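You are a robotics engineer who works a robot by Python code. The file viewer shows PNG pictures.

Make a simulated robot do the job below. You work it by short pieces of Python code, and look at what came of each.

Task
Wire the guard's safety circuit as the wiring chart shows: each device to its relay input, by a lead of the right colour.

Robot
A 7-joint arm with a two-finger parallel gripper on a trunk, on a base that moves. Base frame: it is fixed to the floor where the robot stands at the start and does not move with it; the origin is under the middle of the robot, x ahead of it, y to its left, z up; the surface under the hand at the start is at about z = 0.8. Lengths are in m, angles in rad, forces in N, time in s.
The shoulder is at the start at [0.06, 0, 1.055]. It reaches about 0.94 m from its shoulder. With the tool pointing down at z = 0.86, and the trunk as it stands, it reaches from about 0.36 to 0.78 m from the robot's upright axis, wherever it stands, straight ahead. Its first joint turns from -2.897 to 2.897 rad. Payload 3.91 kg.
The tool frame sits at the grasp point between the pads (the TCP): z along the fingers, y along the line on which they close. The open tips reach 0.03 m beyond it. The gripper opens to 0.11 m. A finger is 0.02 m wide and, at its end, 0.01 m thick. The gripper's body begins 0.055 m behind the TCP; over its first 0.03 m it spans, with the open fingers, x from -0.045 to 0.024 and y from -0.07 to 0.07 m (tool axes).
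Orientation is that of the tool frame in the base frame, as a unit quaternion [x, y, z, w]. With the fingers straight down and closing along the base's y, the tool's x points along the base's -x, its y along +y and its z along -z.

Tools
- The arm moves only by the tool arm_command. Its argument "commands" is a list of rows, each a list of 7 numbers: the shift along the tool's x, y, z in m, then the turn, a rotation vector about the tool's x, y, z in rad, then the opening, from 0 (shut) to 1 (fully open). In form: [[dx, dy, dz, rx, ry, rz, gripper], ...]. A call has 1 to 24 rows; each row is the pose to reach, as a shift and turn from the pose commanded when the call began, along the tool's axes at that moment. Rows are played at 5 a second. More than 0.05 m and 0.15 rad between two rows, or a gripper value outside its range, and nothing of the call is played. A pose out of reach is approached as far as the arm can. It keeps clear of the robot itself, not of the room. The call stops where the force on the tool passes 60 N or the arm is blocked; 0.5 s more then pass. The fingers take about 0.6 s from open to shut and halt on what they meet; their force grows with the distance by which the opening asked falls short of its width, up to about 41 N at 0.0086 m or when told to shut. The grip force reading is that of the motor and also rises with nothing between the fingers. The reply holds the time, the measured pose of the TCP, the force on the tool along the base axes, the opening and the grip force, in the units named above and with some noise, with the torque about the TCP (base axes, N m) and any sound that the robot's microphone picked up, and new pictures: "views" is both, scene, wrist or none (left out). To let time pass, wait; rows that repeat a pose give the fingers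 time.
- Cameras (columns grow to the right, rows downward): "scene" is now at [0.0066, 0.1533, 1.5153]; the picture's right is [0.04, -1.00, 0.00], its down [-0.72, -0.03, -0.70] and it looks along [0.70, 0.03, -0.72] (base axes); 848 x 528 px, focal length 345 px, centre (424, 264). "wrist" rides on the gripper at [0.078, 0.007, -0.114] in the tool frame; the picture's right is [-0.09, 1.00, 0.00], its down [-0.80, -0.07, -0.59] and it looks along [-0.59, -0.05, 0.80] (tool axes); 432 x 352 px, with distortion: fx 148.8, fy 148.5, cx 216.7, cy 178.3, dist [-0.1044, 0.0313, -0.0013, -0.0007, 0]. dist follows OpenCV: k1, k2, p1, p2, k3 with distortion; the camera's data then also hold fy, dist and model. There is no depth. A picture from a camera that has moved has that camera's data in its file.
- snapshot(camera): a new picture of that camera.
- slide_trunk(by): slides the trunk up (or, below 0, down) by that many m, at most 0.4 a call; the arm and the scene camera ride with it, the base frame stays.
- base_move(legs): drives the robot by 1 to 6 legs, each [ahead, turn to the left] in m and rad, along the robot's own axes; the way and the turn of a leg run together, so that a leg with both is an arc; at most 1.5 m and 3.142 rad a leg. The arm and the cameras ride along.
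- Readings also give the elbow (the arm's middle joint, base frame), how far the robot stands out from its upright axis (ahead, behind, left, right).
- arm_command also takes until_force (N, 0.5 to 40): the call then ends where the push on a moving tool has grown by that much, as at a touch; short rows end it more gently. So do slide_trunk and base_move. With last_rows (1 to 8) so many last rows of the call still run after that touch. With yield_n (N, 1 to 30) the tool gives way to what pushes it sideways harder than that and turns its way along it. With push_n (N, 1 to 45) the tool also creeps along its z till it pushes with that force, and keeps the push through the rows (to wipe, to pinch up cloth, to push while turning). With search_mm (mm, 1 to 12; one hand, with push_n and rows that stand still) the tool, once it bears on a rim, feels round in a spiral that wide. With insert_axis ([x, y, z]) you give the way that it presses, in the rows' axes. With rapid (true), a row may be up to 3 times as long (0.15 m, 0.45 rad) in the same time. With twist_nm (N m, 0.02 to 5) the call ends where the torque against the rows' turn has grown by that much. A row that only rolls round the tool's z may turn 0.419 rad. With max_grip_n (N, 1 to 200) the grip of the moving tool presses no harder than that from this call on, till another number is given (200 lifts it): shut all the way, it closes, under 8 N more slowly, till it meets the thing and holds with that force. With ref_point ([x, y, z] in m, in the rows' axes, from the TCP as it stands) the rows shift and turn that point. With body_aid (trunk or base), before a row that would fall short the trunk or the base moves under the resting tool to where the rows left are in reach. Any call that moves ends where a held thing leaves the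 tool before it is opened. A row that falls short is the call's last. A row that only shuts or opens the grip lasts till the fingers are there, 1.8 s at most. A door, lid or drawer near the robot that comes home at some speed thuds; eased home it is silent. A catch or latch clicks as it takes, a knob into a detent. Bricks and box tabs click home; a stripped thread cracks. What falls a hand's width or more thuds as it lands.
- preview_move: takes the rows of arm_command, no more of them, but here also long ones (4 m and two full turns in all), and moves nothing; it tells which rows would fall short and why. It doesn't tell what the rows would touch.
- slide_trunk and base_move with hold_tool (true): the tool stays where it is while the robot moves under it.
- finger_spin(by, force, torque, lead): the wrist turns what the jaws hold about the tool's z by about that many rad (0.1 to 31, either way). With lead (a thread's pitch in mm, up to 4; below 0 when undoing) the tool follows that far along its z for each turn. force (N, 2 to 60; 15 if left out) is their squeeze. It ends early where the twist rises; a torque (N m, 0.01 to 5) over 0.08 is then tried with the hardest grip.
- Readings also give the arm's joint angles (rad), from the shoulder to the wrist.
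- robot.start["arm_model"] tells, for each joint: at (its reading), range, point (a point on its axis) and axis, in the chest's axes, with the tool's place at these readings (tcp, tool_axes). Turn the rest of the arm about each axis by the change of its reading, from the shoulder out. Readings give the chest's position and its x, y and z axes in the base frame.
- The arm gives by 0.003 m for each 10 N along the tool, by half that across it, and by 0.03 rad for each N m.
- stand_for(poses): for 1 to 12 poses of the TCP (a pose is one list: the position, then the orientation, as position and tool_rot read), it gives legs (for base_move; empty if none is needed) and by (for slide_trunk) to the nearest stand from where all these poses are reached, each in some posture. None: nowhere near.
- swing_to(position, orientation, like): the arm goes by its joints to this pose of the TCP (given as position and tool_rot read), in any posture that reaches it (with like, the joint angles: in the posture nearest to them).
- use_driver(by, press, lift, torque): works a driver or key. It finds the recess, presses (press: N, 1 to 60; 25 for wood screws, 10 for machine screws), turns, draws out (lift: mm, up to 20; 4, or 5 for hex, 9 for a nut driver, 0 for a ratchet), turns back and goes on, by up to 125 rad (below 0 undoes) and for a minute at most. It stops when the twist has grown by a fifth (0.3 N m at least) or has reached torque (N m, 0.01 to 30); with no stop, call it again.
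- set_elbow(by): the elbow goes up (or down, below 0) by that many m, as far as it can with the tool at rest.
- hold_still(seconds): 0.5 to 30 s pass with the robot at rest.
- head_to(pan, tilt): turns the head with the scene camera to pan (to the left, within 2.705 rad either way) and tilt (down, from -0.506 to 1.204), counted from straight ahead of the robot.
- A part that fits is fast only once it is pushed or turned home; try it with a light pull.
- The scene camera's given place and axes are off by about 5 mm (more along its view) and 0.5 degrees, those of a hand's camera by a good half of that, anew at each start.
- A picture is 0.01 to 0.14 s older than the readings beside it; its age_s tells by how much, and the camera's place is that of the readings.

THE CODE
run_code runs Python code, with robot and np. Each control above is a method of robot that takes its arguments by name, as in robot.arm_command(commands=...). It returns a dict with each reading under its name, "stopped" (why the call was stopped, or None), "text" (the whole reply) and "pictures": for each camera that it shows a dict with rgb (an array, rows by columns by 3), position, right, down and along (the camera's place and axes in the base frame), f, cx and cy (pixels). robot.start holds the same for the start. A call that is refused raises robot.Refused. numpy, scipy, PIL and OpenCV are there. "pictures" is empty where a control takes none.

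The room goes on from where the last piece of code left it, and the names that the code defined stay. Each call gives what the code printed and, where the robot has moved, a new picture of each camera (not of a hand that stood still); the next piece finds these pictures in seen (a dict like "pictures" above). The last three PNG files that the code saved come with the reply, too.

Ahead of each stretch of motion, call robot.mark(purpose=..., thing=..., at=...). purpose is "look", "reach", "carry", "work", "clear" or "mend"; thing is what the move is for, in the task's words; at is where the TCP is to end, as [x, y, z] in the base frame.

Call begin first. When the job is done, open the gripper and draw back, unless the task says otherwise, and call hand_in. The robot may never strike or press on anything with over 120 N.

Request:
begin()

```text
The code runs in /workdir/runs/start0.
time_s: 0.0
position: [0.427, -0.1238, 1.2908]
tool_rot: [0.0, 1.0, 0.0, 0.0]
contact_force: [0.4, 0.2, -0.2]
ft_torque: [-0.01, -0.01, -0.01]
opening: 0.1098
grasp_force: 0.0
joint angles: [-0.103, 0.005, -0.431, 1.499, 0.002, 1.639, -0.328]
elbow: [0.0972, -0.0129, 1.4369]
trunk travel left (down, up): [-0.5, 0.11]
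robot x, y, heading: [0.0001, -0.0001, 0.002]
stands out: [0.475, 0.25, 0.258, 0.258]
chest position: [0.0001, 0.0003, 1.0549]
chest axes: [[1.0, 0.0, 0.0], [0.0, 1.0, 0.0], [0.0, 0.0, 1.0]]
head pan, tilt: [0.04, 0.799]
at 0 s; pictures: scene, wrist
```

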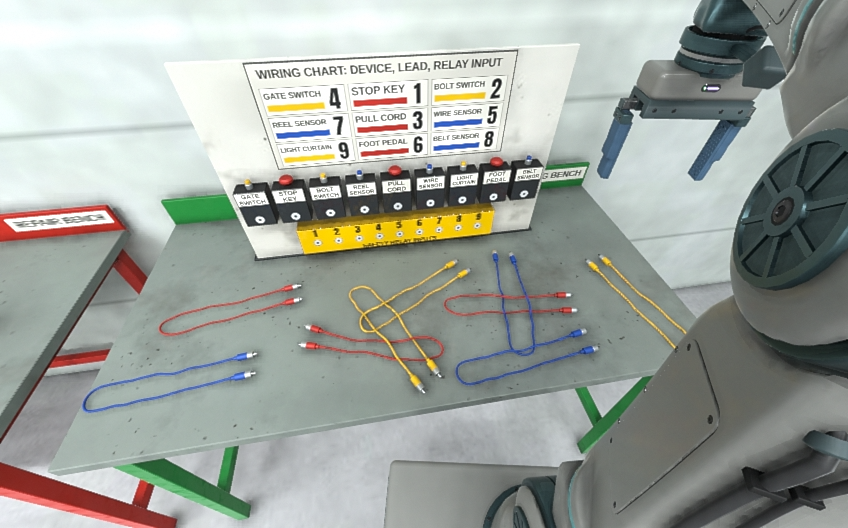

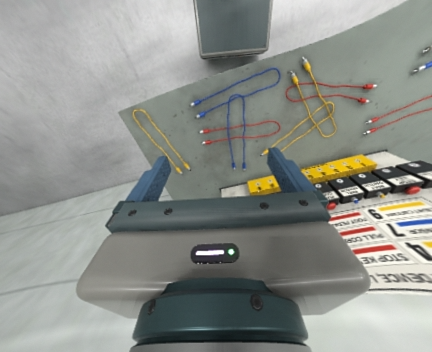

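```python
from PIL import Image
import cv2, json
st=robot.start
print({k:(v if k not in('pictures','text') else None) for k,v in st.items()})
for n,p in st['pictures'].items():
    print(n,{k:v for k,v in p.items() if k!='rgb'})
S0=st['pictures']['scene']; W0=st['pictures']['wrist']
def crop(p,x0,y0,x1,y1,s,name):
    rgb=p['rgb'] if isinstance(p,dict) else p
    im=Image.fromarray(rgb).crop((x0,y0,x1,y1)).resize(((x1-x0)*s,(y1-y0)*s),Image.BICUBIC); im.save(name)
crop(S0,220,40,570,270,4,'a.png')
crop(S0,280,240,700,410,4,'b.png')
crop(W0,100,40,432,260,4,'c.png')
```

```text
{'stopped': None, 'text': None, 'time_s': 0.0, 'position': [0.427, -0.1238, 1.2908], 'tool_rot': [0.0, 1.0, 0.0, 0.0], 'contact_force': [0.4, 0.2, -0.2], 'ft_torque': [-0.01, -0.01, -0.01], 'opening': 0.1098, 'grasp_force': 0.0, 'joint angles': [-0.103, 0.005, -0.431, 1.499, 0.002, 1.639, -0.328], 'elbow': [0.0972, -0.0129, 1.4369], 'trunk travel left (down, up)': [-0.5, 0.11], 'robot x, y, heading': [0.0001, -0.0001, 0.002], 'stands out': [0.475, 0.25, 0.258, 0.258], 'chest position': [0.0001, 0.0003, 1.0549], 'chest axes': [[1.0, 0.0, 0.0], [0.0, 1.0, 0.0], [0.0, 0.0, 1.0]], 'head pan, tilt': [0.04, 0.799], 'pictures': None, 'arm_model': {'at': [-0.1028, 0.00506, -0.43162, 1.49854, 0.00192, 1.63834, -0.32882], 'range': [[-2.86234, 2.86234], [-1.46608, 2.05949], [-2.56563, 2.56563], [0.03491, 2.56563], [-2.86234, 2.86234], [-2.00713, 2.00713], [-3.00197, 3.00197]], 'point': [[0.06, 0.0, -0.1599], [0.06, 0.0, 0.0001], [0.0606, 0.0, 0.1141], [0.0977, -0.0121, 0.3799], [0.2011, -0.0472, 0.4252], [0.4258, -0.1238, 0.4412], [0.4258, -0.1239, 0.3712]], 'axis': [[0.0, 0.0, -1.0], [-0.1027, 0.9947, 0.0], [0.0051, 0.0005, 1.0], [0.3228, 0.9465, -0.0021], [0.9443, -0.3219, 0.0675], [0.3227, 0.9465, -0.0002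], [-0.0001, -0.0002, -1.0]], 'slides': [False, False, False, False, False, False, False], 'tcp': [0.4258, -0.1239, 0.2362], 'tool_axes': [[-1.0, -0.0002, 0.0001], [-0.0002, 1.0, -0.0002], [-0.0001, -0.0002, -1.0]]}}
scene {'position': array([0.0066, 0.1533, 1.5153]), 'right': array([ 0.0393, -0.9992,  0.    ]), 'down': array([-0.7161, -0.0282, -0.6975]), 'along': array([ 0.6969,  0.0274, -0.7166]), 'f': 345.0, 'cx': 424.0, 'cy': 264.0, 'age_s': 0.027}
wrist {'position': array([ 0.3478, -0.1188,  1.4042]), 'right': array([ 8.820e-02,  9.961e-01, -5.000e-04]), 'down': array([ 0.7998, -0.0705,  0.5961]), 'along': array([ 0.5938, -0.0531, -0.8029]), 'f': 148.8, 'cx': 216.7, 'cy': 178.3, 'fy': 148.5, 'dist': array([-0.1044,  0.0313, -0.0013, -0.0007,  0.    ]), 'model': 'radial', 'age_s': 0.048}
at 0 s; pictures: a.png, b.png, c.png
```

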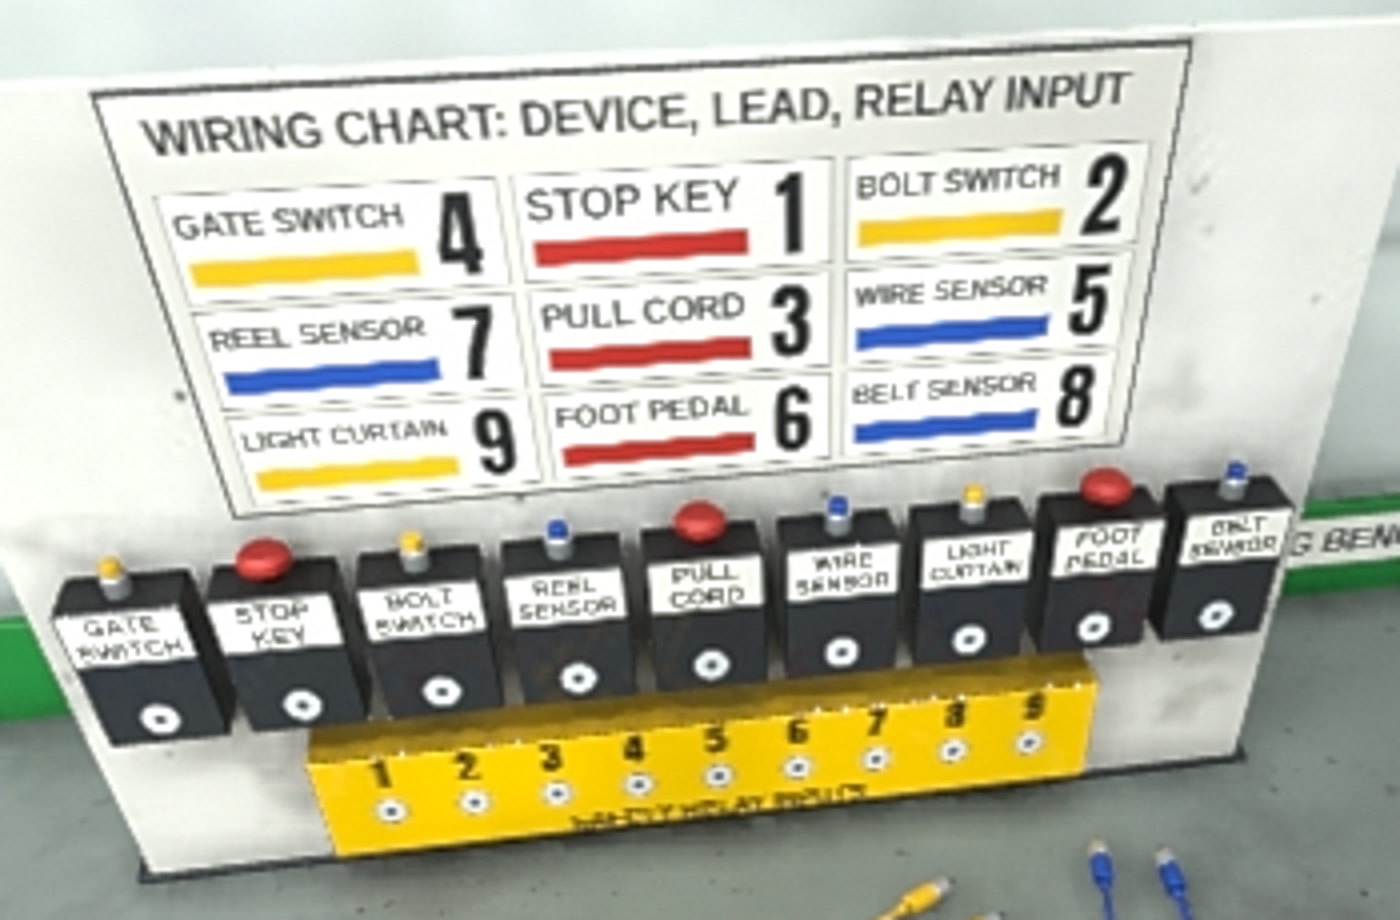

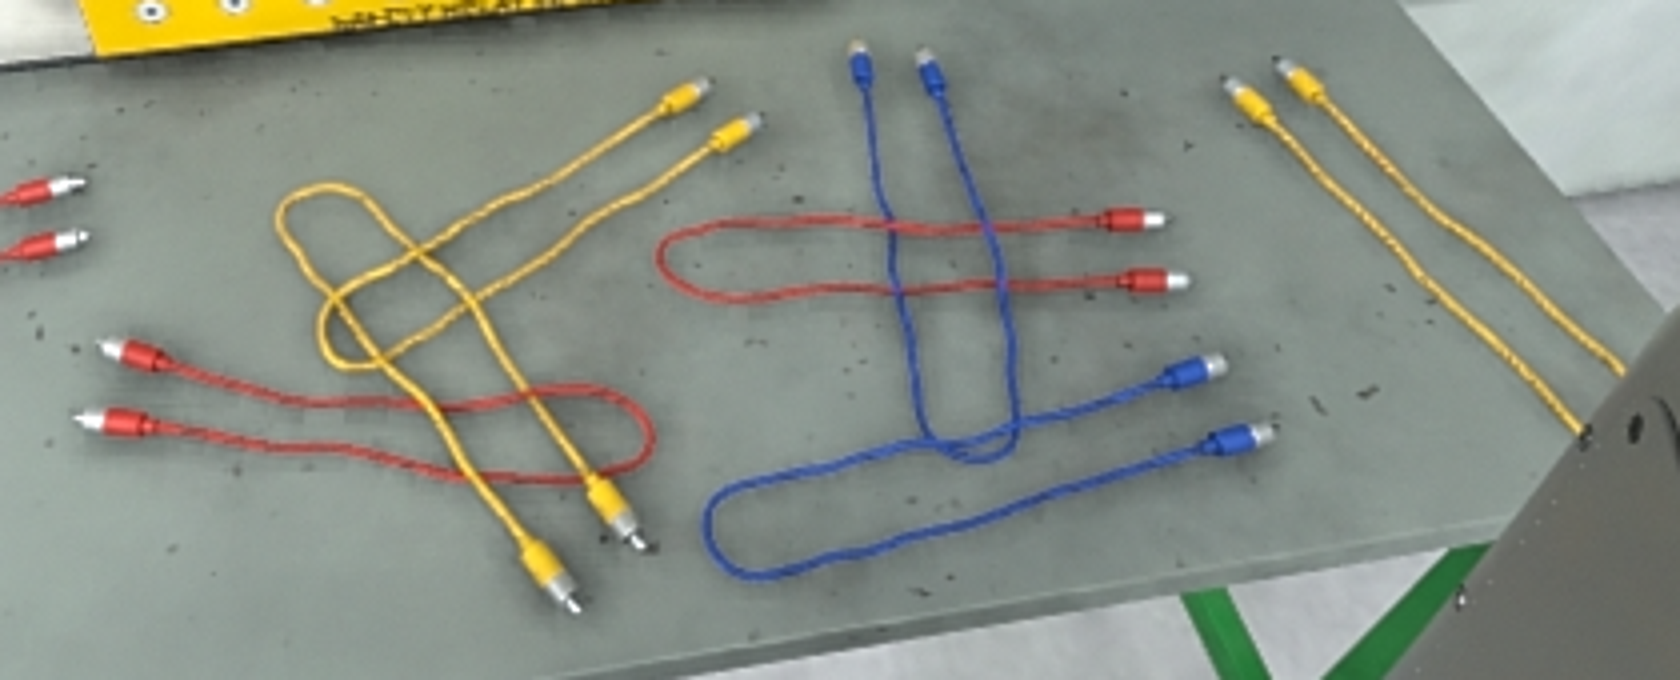

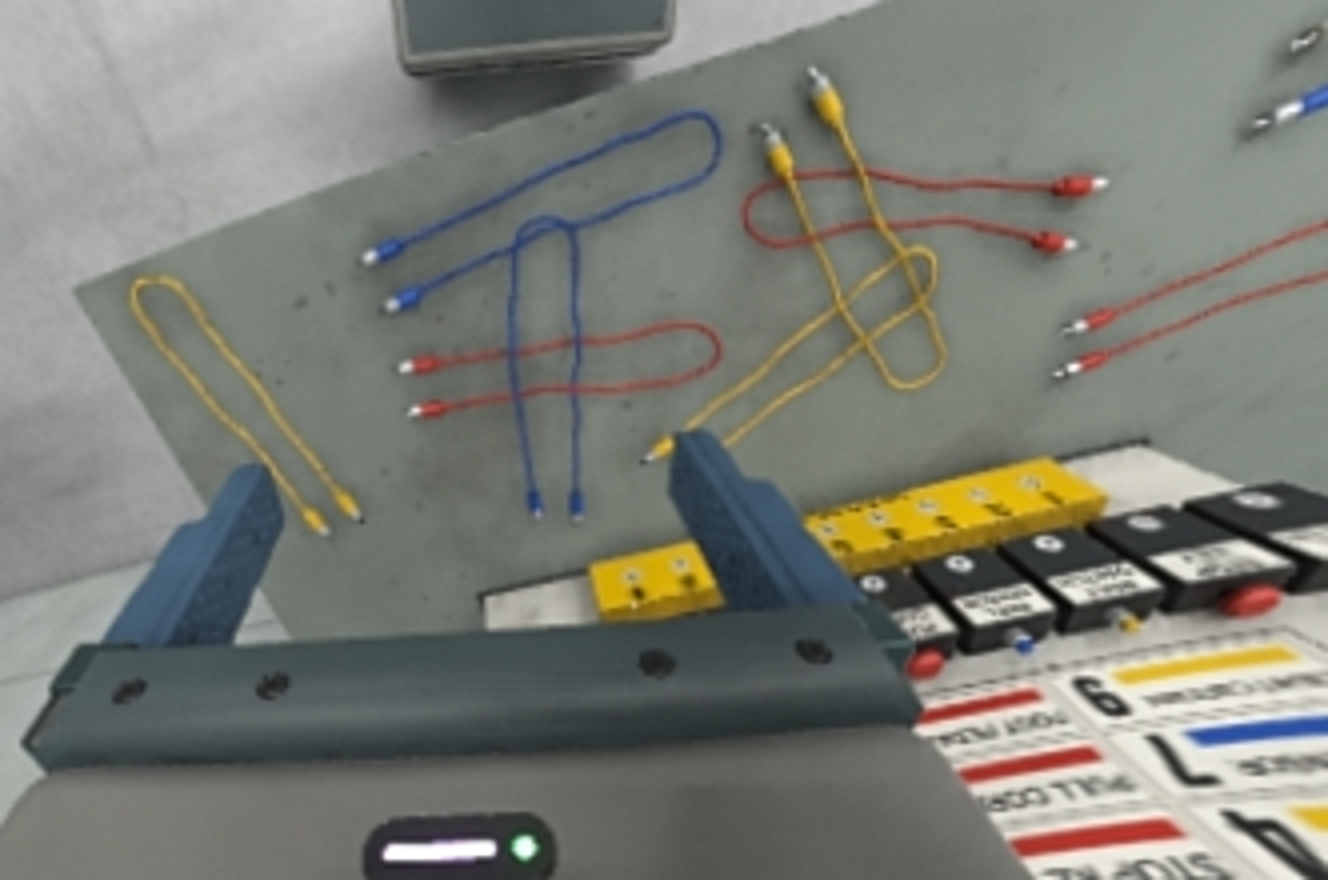

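```python
from scipy.spatial.transform import Rotation as Rot
from scipy.optimize import least_squares
np.set_printoptions(precision=4,suppress=True,linewidth=160)
def camR(p): return np.array([p['right'],p['down'],p['along']],float)
def ray(p,u,v):
    if p.get('dist') is not None:
        K=np.array([[p['f'],0,p['cx']],[0,p.get('fy',p['f']),p['cy']],[0,0,1.]])
        x,y=cv2.undistortPointsIter(np.array([[[u,v]]],float),K,np.array(p['dist'],float),None,None,(3,100,1e-9))[0,0]
    else: x,y=(u-p['cx'])/p['f'],(v-p['cy'])/p['f']
    d=camR(p).T@np.array([x,y,1.]); return np.array(p['position'],float),d/np.linalg.norm(d)
def proj(p,X):
    X=np.atleast_2d(np.array(X,float)); c=(X-p['position'])@camR(p).T
    x,y=c[:,0]/c[:,2],c[:,1]/c[:,2]
    if p.get('dist') is not None:
        k1,k2,p1,p2,k3=p['dist']; r2=x*x+y*y; f=1+k1*r2+k2*r2**2+k3*r2**3
        x,y=x*f+2*p1*x*y+p2*(r2+2*x*x), y*f+p1*(r2+2*y*y)+2*p2*x*y
    return np.squeeze(np.c_[p['cx']+p['f']*x,p['cy']+p.get('fy',p['f'])*y])
def onz(p,u,v,z):
    o,d=ray(p,u,v); return o+d*(z-o[2])/d[2]
def tri(obs):
    A=np.zeros((3,3));b=np.zeros(3);rs=[ray(*o) for o in obs]
    for o,d in rs:
        M=np.eye(3)-np.outer(d,d);A+=M;b+=M@o
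    X=np.linalg.solve(A,b); return X,[float(np.round(np.linalg.norm(np.cross(X-o,d)),4)) for o,d in rs]
def ua(x,y): return (220+x/4-.5,40+y/4-.5)
def ub(x,y): return (280+x/4-.5,240+y/4-.5)
def uc(x,y): return (100+x/4-.5,40+y/4-.5)
pairs={'r1':(ua(391,810),uc(1031,483)),'r2':(ua(474,802),uc(984,495)),'r3':(ua(557,793),uc(932,507)),'r4':(ua(638,784),uc(878,519)),'r5':(ua(718,775),uc(828,530)),'r8':(ua(953,750),uc(680,565)),'r9':(ua(1028,742),uc(631,577)),
'd2':(ua(302,705),uc(1257,499)),'d3':(ua(441,691),uc(1145,523)),'d4':(ua(577,677),uc(1050,543)),'d5':(ua(711,664),uc(961,563)),'d6':(ua(841,651),uc(873,583)),
'redA':(ub(1122,220),uc(428,409)),'redB':(ub(1145,281),uc(421,364)),'blu':(ub(1188,372),uc(405,298)),'blu2':(ub(1236,439),uc(385,251)),'yel':(ub(541,563),uc(825,104)),'yel2':(ub(606,500),uc(779,160)),'red3':(ub(142,356),uc(1048,241)),'red4':(ub(124,422),uc(1076,186)),'b3':(ub(861,68),uc(576,501)),'y5':(ub(1250,104),uc(346,503)),
'pl':(ua(145,873),uc(1145,443)),'pr':(ua(1240,753),uc(483,595))}
for k,(a,b) in pairs.items(): print(k,*tri([(S0,*a),(W0,*b)]))
for nm,uv in {'FL':(50,472),'front':(650,372),'BL':(175,224),'BR':(582,186)}.items(): print(nm,onz(S0,*uv,0.8))
```

```text
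r1 [0.7015 0.4748 0.8719] [0.0032, 0.0032]
r2 [0.7077 0.4179 0.8775] [0.0017, 0.0017]
r3 [0.719  0.3621 0.8775] [0.002, 0.002]
r4 [0.7343 0.3075 0.8731] [0.003, 0.003]
r5 [0.7442 0.2516 0.8743] [0.0035, 0.0035]
r8 [0.7753 0.0852 0.8776] [0.0028, 0.0028]
r9 [0.7889 0.0305 0.8759] [0.0026, 0.0026]
d2 [0.617  0.4693 1.0366] [0.0035, 0.0035]
d3 [0.628  0.3922 1.0412] [0.0043, 0.0043]
d4 [0.6361 0.3155 1.0474] [0.0044, 0.0044]
d5 [0.6435 0.2402 1.0537] [0.005, 0.005]
d6 [0.652  0.1674 1.059 ] [0.0053, 0.0053]
redA [ 0.5929 -0.1824  0.8102] [0.0022, 0.0022]
redB [ 0.5426 -0.1837  0.8124] [0.0013, 0.0013]
blu [ 0.476  -0.1912  0.8137] [0.0, 0.0]
blu2 [ 0.4315 -0.2043  0.8157] [0.0016, 0.0016]
yel [0.3464 0.1858 0.8014] [0.0014, 0.0014]
yel2 [0.3853 0.1522 0.8026] [0.0004, 0.0004]
red3 [0.4691 0.4367 0.7998] [0.0026, 0.0026]
red4 [0.4235 0.4356 0.8018] [0.0013, 0.0013]
b3 [ 0.7185 -0.0246  0.8178] [0.0041, 0.0041]
y5 [ 0.6928 -0.2904  0.8216] [0.0014, 0.0014]
pl [0.705  0.6743 0.7983] [0.0039, 0.0039]
pr [ 0.8436 -0.1429  0.8256] [0.003, 0.003]
FL [0.1466 0.8412 0.8   ]
front [ 0.388  -0.3333  0.8   ]
BL [0.8522 0.9992 0.8   ]
BR [ 1.1287 -0.3891  0.8   ]
at 0 s; pictures: none, as the robot has not moved
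```

```python
dS=[ua(160,718),ua(302,705),ua(441,691),ua(577,677),ua(711,664),ua(841,651),ua(968,638),ua(1093,626),ua(1215,614)]
rS=[ua(391,810),ua(474,802),ua(557,793),ua(638,784),ua(718,775),ua(797,767),ua(875,759),ua(953,750),ua(1028,742)]
dW=[uc(1257,499),uc(1145,523),uc(1050,543),uc(961,563),uc(873,583)]
for i in range(5): print(i+1,*tri([(S0,*dS[i]),(W0,*dW[i])]))
# panel foot on the table
pl=onz(S0,*ua(145,873),0.8);pr=onz(S0,*ua(1240,753),0.8);print(pl,pr,np.arctan2(*(pl-pr)[[0,1]]))
for z in (0.8,):
  for k in ['redA','redB','blu','blu2','yel','yel2','red3','red4','b3','y5']:
    print(k,onz(S0,*pairs[k][0],0.807),onz(W0,*pairs[k][1],0.807))
crop(S0,60,260,340,430,5,'a.png')
crop(W0,330,20,432,180,6,'b.png')
print(robot.stand_for.__doc__)
print([a for a in dir(robot) if not a.startswith('_')])
```

```text
1 [0.6773 0.5946 0.9665] [0.0041, 0.0041]
2 [0.6954 0.5097 0.9664] [0.0032, 0.0032]
3 [0.7101 0.4229 0.9686] [0.0035, 0.0035]
4 [0.7259 0.337  0.9702] [0.0038, 0.0038]
5 [0.7429 0.2512 0.9705] [0.0038, 0.0038]
[0.7084 0.6768 0.8   ] [ 0.8785 -0.1527  0.8   ] -0.2022406708938666
redA [ 0.5973 -0.1825  0.807 ] [ 0.5927 -0.1843  0.807 ]
redB [ 0.5477 -0.1854  0.807 ] [ 0.5435 -0.1853  0.807 ]
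blu [ 0.4805 -0.1945  0.807 ] [ 0.4775 -0.192   0.807 ]
blu2 [ 0.4358 -0.21    0.807 ] [ 0.4337 -0.2044  0.807 ]
yel [0.3449 0.1866 0.807 ] [0.3455 0.1818 0.807 ]
yel2 [0.3832 0.1525 0.807 ] [0.3848 0.1499 0.807 ]
red3 [0.467  0.4358 0.807 ] [0.4658 0.4273 0.807 ]
red4 [0.4216 0.4345 0.807 ] [0.422  0.4295 0.807 ]
b3 [ 0.7342 -0.0253  0.807 ] [ 0.7214 -0.0258  0.807 ]
y5 [ 0.7083 -0.2988  0.807 ] [ 0.7003 -0.2957  0.807 ]
None
['Refused', 'start']
at 0 s; pictures: a.png, b.png
```

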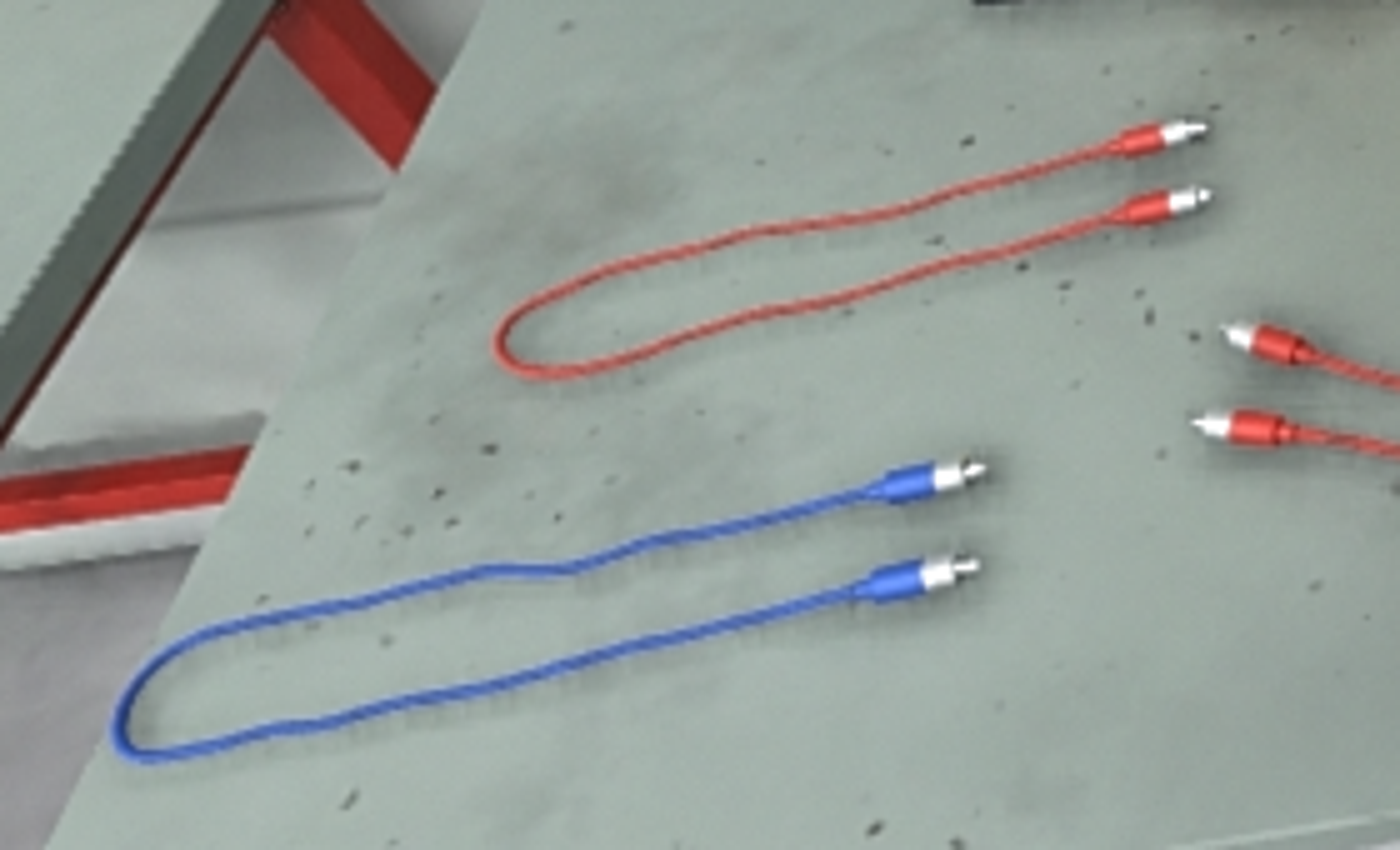

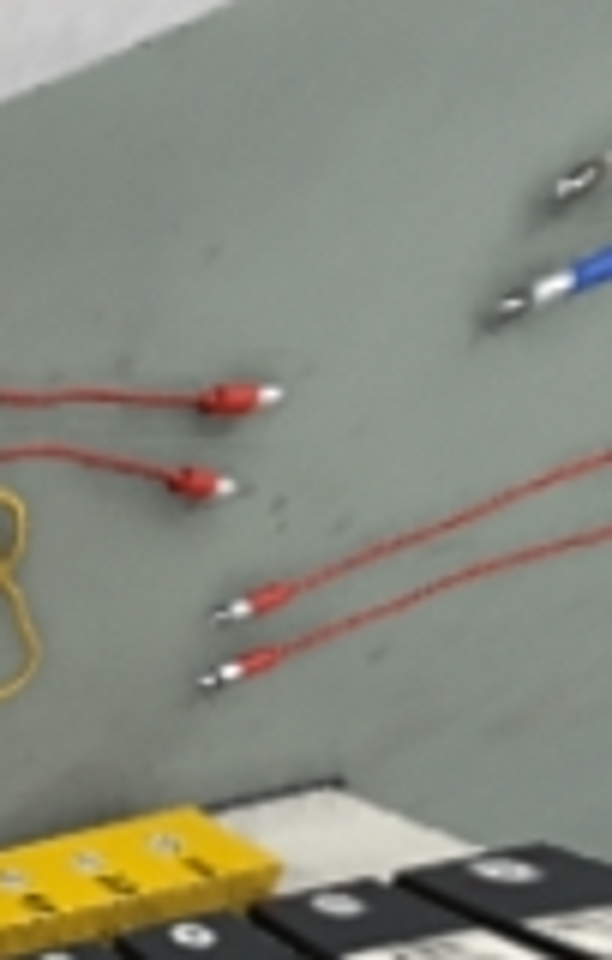

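```python
def u5(x,y): return (60+x/5-.5,260+y/5-.5)
px={'R1a':(u5(1118,146),u5(1208,126)),'R1b':(u5(1120,213),u5(1212,194)),'B1a':(u5(882,489),u5(987,467)),'B1b':(u5(868,587),u5(980,565)),'R2a':(u5(1303,352),u5(1205,328)),'R2b':(u5(1285,431),u5(1190,424)),
'Y1a':(ub(528,545),ub(578,610)),'Y1b':(ub(594,484),ub(645,548)),'Y2a':(ub(668,105),ub(715,80)),'Y2b':(ub(718,142),ub(765,118)),'B2a':(ub(864,85),ub(857,38)),'B2b':(ub(934,92),ub(920,45)),
'R3a':(ub(1105,220),ub(1172,218)),'R3b':(ub(1125,281),ub(1195,280)),'B3a':(ub(1168,378),ub(1232,360)),'B3b':(ub(1215,443),ub(1282,430)),'Y3a':(ub(1265,118),ub(1222,76)),'Y3b':(ub(1318,96),ub(1275,58))}
PL={}
for k,(a,b) in px.items():
    A=onz(S0,*a,0.808);B=onz(S0,*b,0.808);d=B-A;L=np.linalg.norm(d);PL[k]=(A+d/L*0.012,np.arctan2(d[1],d[0]));print(k,PL[k][0],round(PL[k][1],2),round(L,3))
AM=st['arm_model'];q0=np.array(AM['at']);AX=np.array(AM['axis']);AX/=np.linalg.norm(AX,axis=1)[:,None];PT=np.array(AM['point']);RNG=np.array(AM['range'])
T0=np.array(AM['tcp']);R0=Rot.from_matrix(np.array(AM['tool_axes']).T).as_matrix()
def fk(q,full=False):
    R=np.eye(3);t=np.zeros(3);ps=[];ax=[]
    for i in range(7):
        ps.append(R@PT[i]+t);ax.append(R@AX[i])
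        Ri=Rot.from_rotvec(AX[i]*(q[i]-q0[i])).as_matrix();t=R@(PT[i]-Ri@PT[i])+t;R=R@Ri
    if full: return R@T0+t,R@R0,np.array(ps),np.array(ax)
    return R@T0+t,R@R0
def Rz(a): return Rot.from_rotvec([0,0,a]).as_matrix()
def ik(p,R,q,base,it=60,qref=None):
    # base=(x,y,heading,chest z)
    Rb=Rz(base[2]);p=Rb.T@(p-np.array([base[0],base[1],base[3]]));R=Rb.T@R;q=np.array(q,float)
    for k in range(it):
        P,Rr,ps,ax=fk(q,True);e=np.r_[p-P,0.3*Rot.from_matrix(R@Rr.T).as_rotvec()]
        if np.linalg.norm(e)<2e-4 and k>0: break
        J=np.r_[np.cross(ax,P-ps).T,0.3*ax.T];Ji=J.T@np.linalg.inv(J@J.T+1e-4*np.eye(6));dq=Ji@e
        if qref is not None and k<it//2: dq+=(np.eye(7)-Ji@J)@(0.2*(qref-q))
        dq*=min(1,0.3/np.abs(dq).max());q=np.clip(q+dq,RNG[:,0],RNG[:,1])
    return q,np.linalg.norm(e)
TH=np.radians(38)
def toolR(yaw,th=None):
    th=TH if th is None else th
    a=np.array([np.cos(yaw),np.sin(yaw),0]);up=np.array([0,0,1.])
    z=np.sin(th)*a-np.cos(th)*up;x=-np.cos(th)*a-np.sin(th)*up
    return np.c_[x,np.cross(z,x),z]
G=np.array([0.005,0,0.0255])
YAW=0.2;nrm=np.array([np.cos(YAW),np.sin(YAW),0]);lat=np.array([-np.sin(YAW),np.cos(YAW),0])
SK={}
for i in range(9):
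    SK['d%d'%(i+1)]=np.array([0.744,0.251,0.969])+lat*0.088*(4-i);SK['r%d'%(i+1)]=np.array([0.744,0.251,0.875])+lat*0.057*(4-i)
poses={k:(p-toolR(y)@G,toolR(y)) for k,(p,y) in PL.items() if k[-1]=='a' or k in('Y3b','B1b','Y1b')}
for k in ['d1','d5','d9','r1','r5','r9']: poses[k]=(SK[k]-0.025*nrm-toolR(YAW)@G,toolR(YAW))
for base in [(0,0,0,1.055),(0.05,0.07,0.5,1.055),(0.03,0.10,0.3,1.055)]:
    print(base)
    for k,(p,R) in poses.items():
        az=np.arctan2(p[1]-base[1],p[0]-base[0])-base[2];yaw=np.arctan2(-R[1,0],-R[0,0])-base[2]
        qi=np.array([-az,0.7,0,1.4,0,1.0,(az-yaw+np.pi)%(2*np.pi)-np.pi])
        q,e=ik(p,R,qi,base);print(' ',k,np.round(q,2),round(e,4))
```

```text
R1a [0.5916 0.542  0.808 ] -1.23 0.047
R1b [0.5466 0.5262 0.808 ] -1.26 0.046
B1a [0.3865 0.5829 0.808 ] -1.28 0.045
B1b [0.3397 0.5692 0.808 ] -1.31 0.046
R2a [0.4656 0.4338 0.808 ] 1.34 0.053
R2b [0.4203 0.4317 0.808 ] 1.53 0.045
Y1a [0.3451 0.1866 0.808 ] -2.46 0.045
Y1b [0.3828 0.1521 0.808 ] -2.48 0.047
Y2a [0.6974 0.1066 0.808 ] -0.91 0.043
Y2b [0.6627 0.0719 0.808 ] -0.95 0.042
B2a [ 0.7277 -0.0254  0.808 ] 0.0 0.049
B2b [ 0.7225 -0.0741  0.808 ] 0.07 0.049
R3a [ 0.597  -0.1828  0.808 ] -1.49 0.045
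R3b [ 0.5471 -0.1842  0.808 ] -1.51 0.045
B3a [ 0.479  -0.1923  0.808 ] -1.24 0.044
B3b [ 0.435  -0.2083  0.808 ] -1.33 0.042
Y3a [ 0.7048 -0.2997  0.808 ] 0.42 0.045
Y3b [ 0.7281 -0.344   0.808 ] 0.45 0.043
(0, 0, 0, 1.055)
  R1a [-0.97  1.55 -0.22  0.2  -0.31  1.66  2.14] 0.088
  B1a [-1.2   1.59 -0.16  0.13 -0.25  1.92  2.42] 0.0416
  B1b [-1.24  1.64 -0.14  0.03 -0.25  2.01  2.48] 0.0134
  R2a [-0.18  0.92  0.65  1.91  0.26 -0.06 -1.12] 0.0
  Y1a [-0.73  0.8  -0.15  1.92  0.06  1.09  3.  ] 0.0002
  Y1b [-0.57  0.82 -0.09  1.86 -0.05  1.12  3.  ] 0.0002
  Y2a [-0.67  1.05 -0.48  1.45 -0.43  0.59  1.71] 0.0001
  B2a [ 0.09  0.87  0.06  1.72  0.01 -0.11 -0.08] 0.0
  R3a [-0.3   0.95 -0.53  1.73 -0.49  0.52  1.91] 0.0
  B3a [-0.57  0.93 -0.86  2.25 -0.41 -0.06  1.69] 0.0
  Y3a [ 0.86  1.12  0.46  1.27  0.36  0.52 -1.42] 0.0001
  Y3b [ 0.81  1.23  0.4   0.98  0.36  0.72 -1.42] 0.0
  d1 [-0.93  1.25 -0.22  0.4  -0.25  1.    0.8 ] 0.0
  d5 [-0.5   0.67 -0.15  1.54 -0.12  0.29  0.31] 0.0
  d9 [ 0.36  0.77  0.25  1.36  0.22  0.42 -0.61] 0.0
  r1 [-0.91  1.03 -0.32  1.16 -0.23  0.42  0.81] 0.0
  r5 [-0.52  0.82 -0.19  1.58 -0.09  0.1   0.33] 0.0
  r9 [ 0.14  0.82  0.2   1.57  0.1   0.11 -0.35] 0.0
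(0.05, 0.07, 0.5, 1.055)
  R1a [-0.47  1.43 -0.23  0.49 -0.32  1.59  2.17] 0.0001
  B1a [-0.78  1.16 -0.17  1.07 -0.25  1.45  2.55] 0.0002
  B1b [-0.83  1.08 -0.15  1.23 -0.23  1.39  2.64] 0.0001
  R2a [ 0.64  0.9   0.8   2.22  0.22 -0.19 -1.26] 0.0
  Y1a [-0.05  0.69 -0.1   2.21 -0.1   0.89  3.  ] 0.0002
  Y1b [ 0.07  0.72 -0.1   2.14 -0.17  0.93  2.96] 0.0
  Y2a [-0.16  0.97 -0.6   1.75 -0.46  0.32  1.68] 0.0
  B2a [ 0.97  0.85  0.29  1.83  0.05 -0.15 -0.4 ] 0.0001
  R3a [ 0.33  0.94 -0.61  1.82 -0.5   0.33  1.78] 0.0
  B3a [ 0.24  0.9  -0.83  2.28 -0.25 -0.24  1.29] 0.0
  Y3a [ 1.47  1.18  0.42  1.11  0.38  0.71 -1.53] 0.0
  Y3b [ 1.4   1.35  0.36  0.69  0.36  0.96 -1.49] 0.0
  d1 [-0.53  0.82 -0.32  1.29 -0.32  0.54  0.91] 0.0
  d5 [ 0.22  0.51 -0.05  1.83 -0.04  0.14  0.08] 0.0
  d9 [ 1.1   0.75  0.33  1.42  0.32  0.46 -0.86] 0.0
  r1 [-0.45  0.83 -0.41  1.63 -0.23  0.14  0.77] 0.0
  r5 [ 0.21  0.68 -0.06  1.86 -0.03 -0.06  0.08] 0.0
  r9 [ 0.97  0.79  0.39  1.71  0.18  0.08 -0.65] 0.0
(0.03, 0.1, 0.3, 1.055)
  R1a [-0.65  1.39 -0.24  0.58 -0.33  1.53  2.16] 0.0
  B1a [-0.95  1.13 -0.18  1.15 -0.26  1.4   2.53] 0.0002
  B1b [-1.01  1.05 -0.16  1.3  -0.24  1.35  2.62] 0.0001
  R2a [ 0.51  0.92  0.82  2.21  0.27 -0.15 -1.37] 0.0
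  Y1a [-0.18  0.7  -0.09  2.19 -0.15  0.9   2.99] 0.0
  Y1b [-0.09  0.73 -0.12  2.11 -0.2   0.94  2.92] 0.0
  Y2a [-0.3   0.98 -0.59  1.7  -0.44  0.32  1.62] 0.0
  B2a [ 0.81  0.89  0.31  1.75  0.07 -0.1  -0.45] 0.0001
  R3a [ 0.19  0.97 -0.59  1.74 -0.47  0.35  1.72] 0.0
  B3a [ 0.11  0.9  -0.79  2.21 -0.24 -0.21  1.24] 0.0
  Y3a [ 1.23  1.24  0.39  0.94  0.37  0.8  -1.49] 0.0
  Y3b [ 1.13  1.54  0.32  0.25  0.34  1.17 -1.41] 0.0027
  d1 [-0.69  0.81 -0.31  1.31 -0.31  0.52  0.86] 0.0
  d5 [ 0.1   0.53 -0.    1.79 -0.    0.16  0.  ] 0.0
  d9 [ 0.89  0.81  0.31  1.31  0.31  0.52 -0.86] 0.0
  r1 [-0.59  0.82 -0.38  1.63 -0.21  0.13  0.7 ] 0.0
  r5 [ 0.1   0.7  -0.    1.82 -0.   -0.04  0.  ] 0.0
  r9 [ 0.79  0.82  0.38  1.63  0.2   0.13 -0.7 ] 0.0
at 0 s; pictures: none, as the robot has not moved
```

```python
PICS=[('S0',S0),('W0',W0)]
def show(r):
    print({k:r[k] for k in ['stopped','time_s','position','tool_rot','contact_force','opening','grasp_force','joint angles','robot x, y, heading','chest position'] if k in r})
end=np.array([0.055,0.08,0])+Rz(0.25)@np.array([0.427,-0.124,1.291])
robot.mark(purpose='reach',thing='the leads and the relay panel',at=[float(v) for v in end])
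r=robot.base_move(legs=[[0,0.97],[0.097,0],[0,-0.72]])
print(r['text'])
```

```text
time_s: 5.5
position: [0.4985, 0.0543, 1.2905]
tool_rot: [-0.116, 0.993, 0.001, 0.0]
contact_force: [-0.5, 0.8, -0.2]
ft_torque: [0.01, 0.01, -0.04]
opening: 0.1098
grasp_force: 0.0
joint angles: [-0.101, 0.005, -0.431, 1.499, 0.002, 1.637, -0.33]
elbow: [0.1552, 0.0893, 1.4353]
trunk travel left (down, up): [-0.5, 0.11]
robot x, y, heading: [0.0537, 0.0757, 0.23]
stands out: [0.475, 0.256, 0.258, 0.258]
chest position: [0.0554, 0.0772, 1.054]
chest axes: [[0.9735, 0.2289, 0.0], [-0.2289, 0.9735, -0.0001], [0.0, 0.0001, 1.0]]
head pan, tilt: [0.04, 0.799]
at 6 s; pictures: scene, wrist
```

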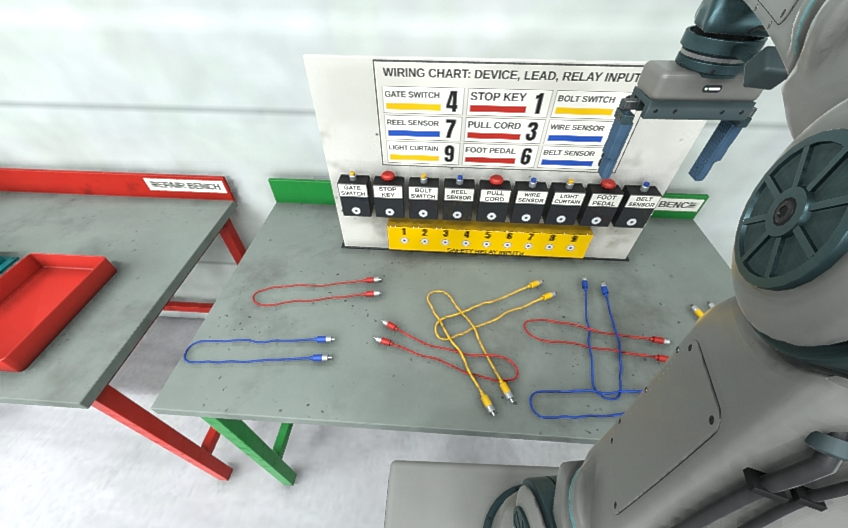

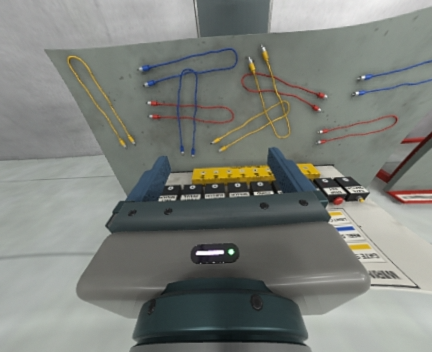

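```python
def snap(cam,n=4):
    ps=[robot.snapshot(camera=cam) for i in range(n)]
    p=dict(ps[-1]['pictures'][cam]);p['rgb']=np.mean([q['pictures'][cam]['rgb'].astype(float) for q in ps],0).round().astype(np.uint8)
    for k in('position','right','down','along'): p[k]=np.mean([q['pictures'][cam][k] for q in ps],0)
    return p,ps[-1]
S1,rr=snap('scene');W1,rr2=snap('wrist')
print(rr['text']);print({k:v for k,v in S1.items() if k!='rgb'});print({k:v for k,v in W1.items() if k!='rgb'})
crop(S1,330,165,670,265,5,'a.png');crop(S1,360,270,680,430,5,'b.png');crop(W1,120,35,370,215,6,'c.png')
```

```text
taken
{'position': array([0.0264, 0.2283, 1.5153]), 'right': array([ 0.2669, -0.9637,  0.0001]), 'down': array([-0.6906, -0.1914, -0.6975]), 'along': array([ 0.6722,  0.1861, -0.7166]), 'f': 345.0, 'cx': 424.0, 'cy': 264.0, 'age_s': 0.027}
{'position': array([0.4201, 0.0424, 1.4034]), 'right': array([-0.1431,  0.9898, -0.0004]), 'down': array([0.7961, 0.1153, 0.5941]), 'along': array([ 0.588 ,  0.0847, -0.8044]), 'f': 148.8, 'cx': 216.7, 'cy': 178.3, 'fy': 148.5, 'dist': array([-0.1044,  0.0313, -0.0013, -0.0007,  0.    ]), 'model': 'radial', 'age_s': 0.048}
at 6 s; pictures: a.png, b.png, c.png
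```

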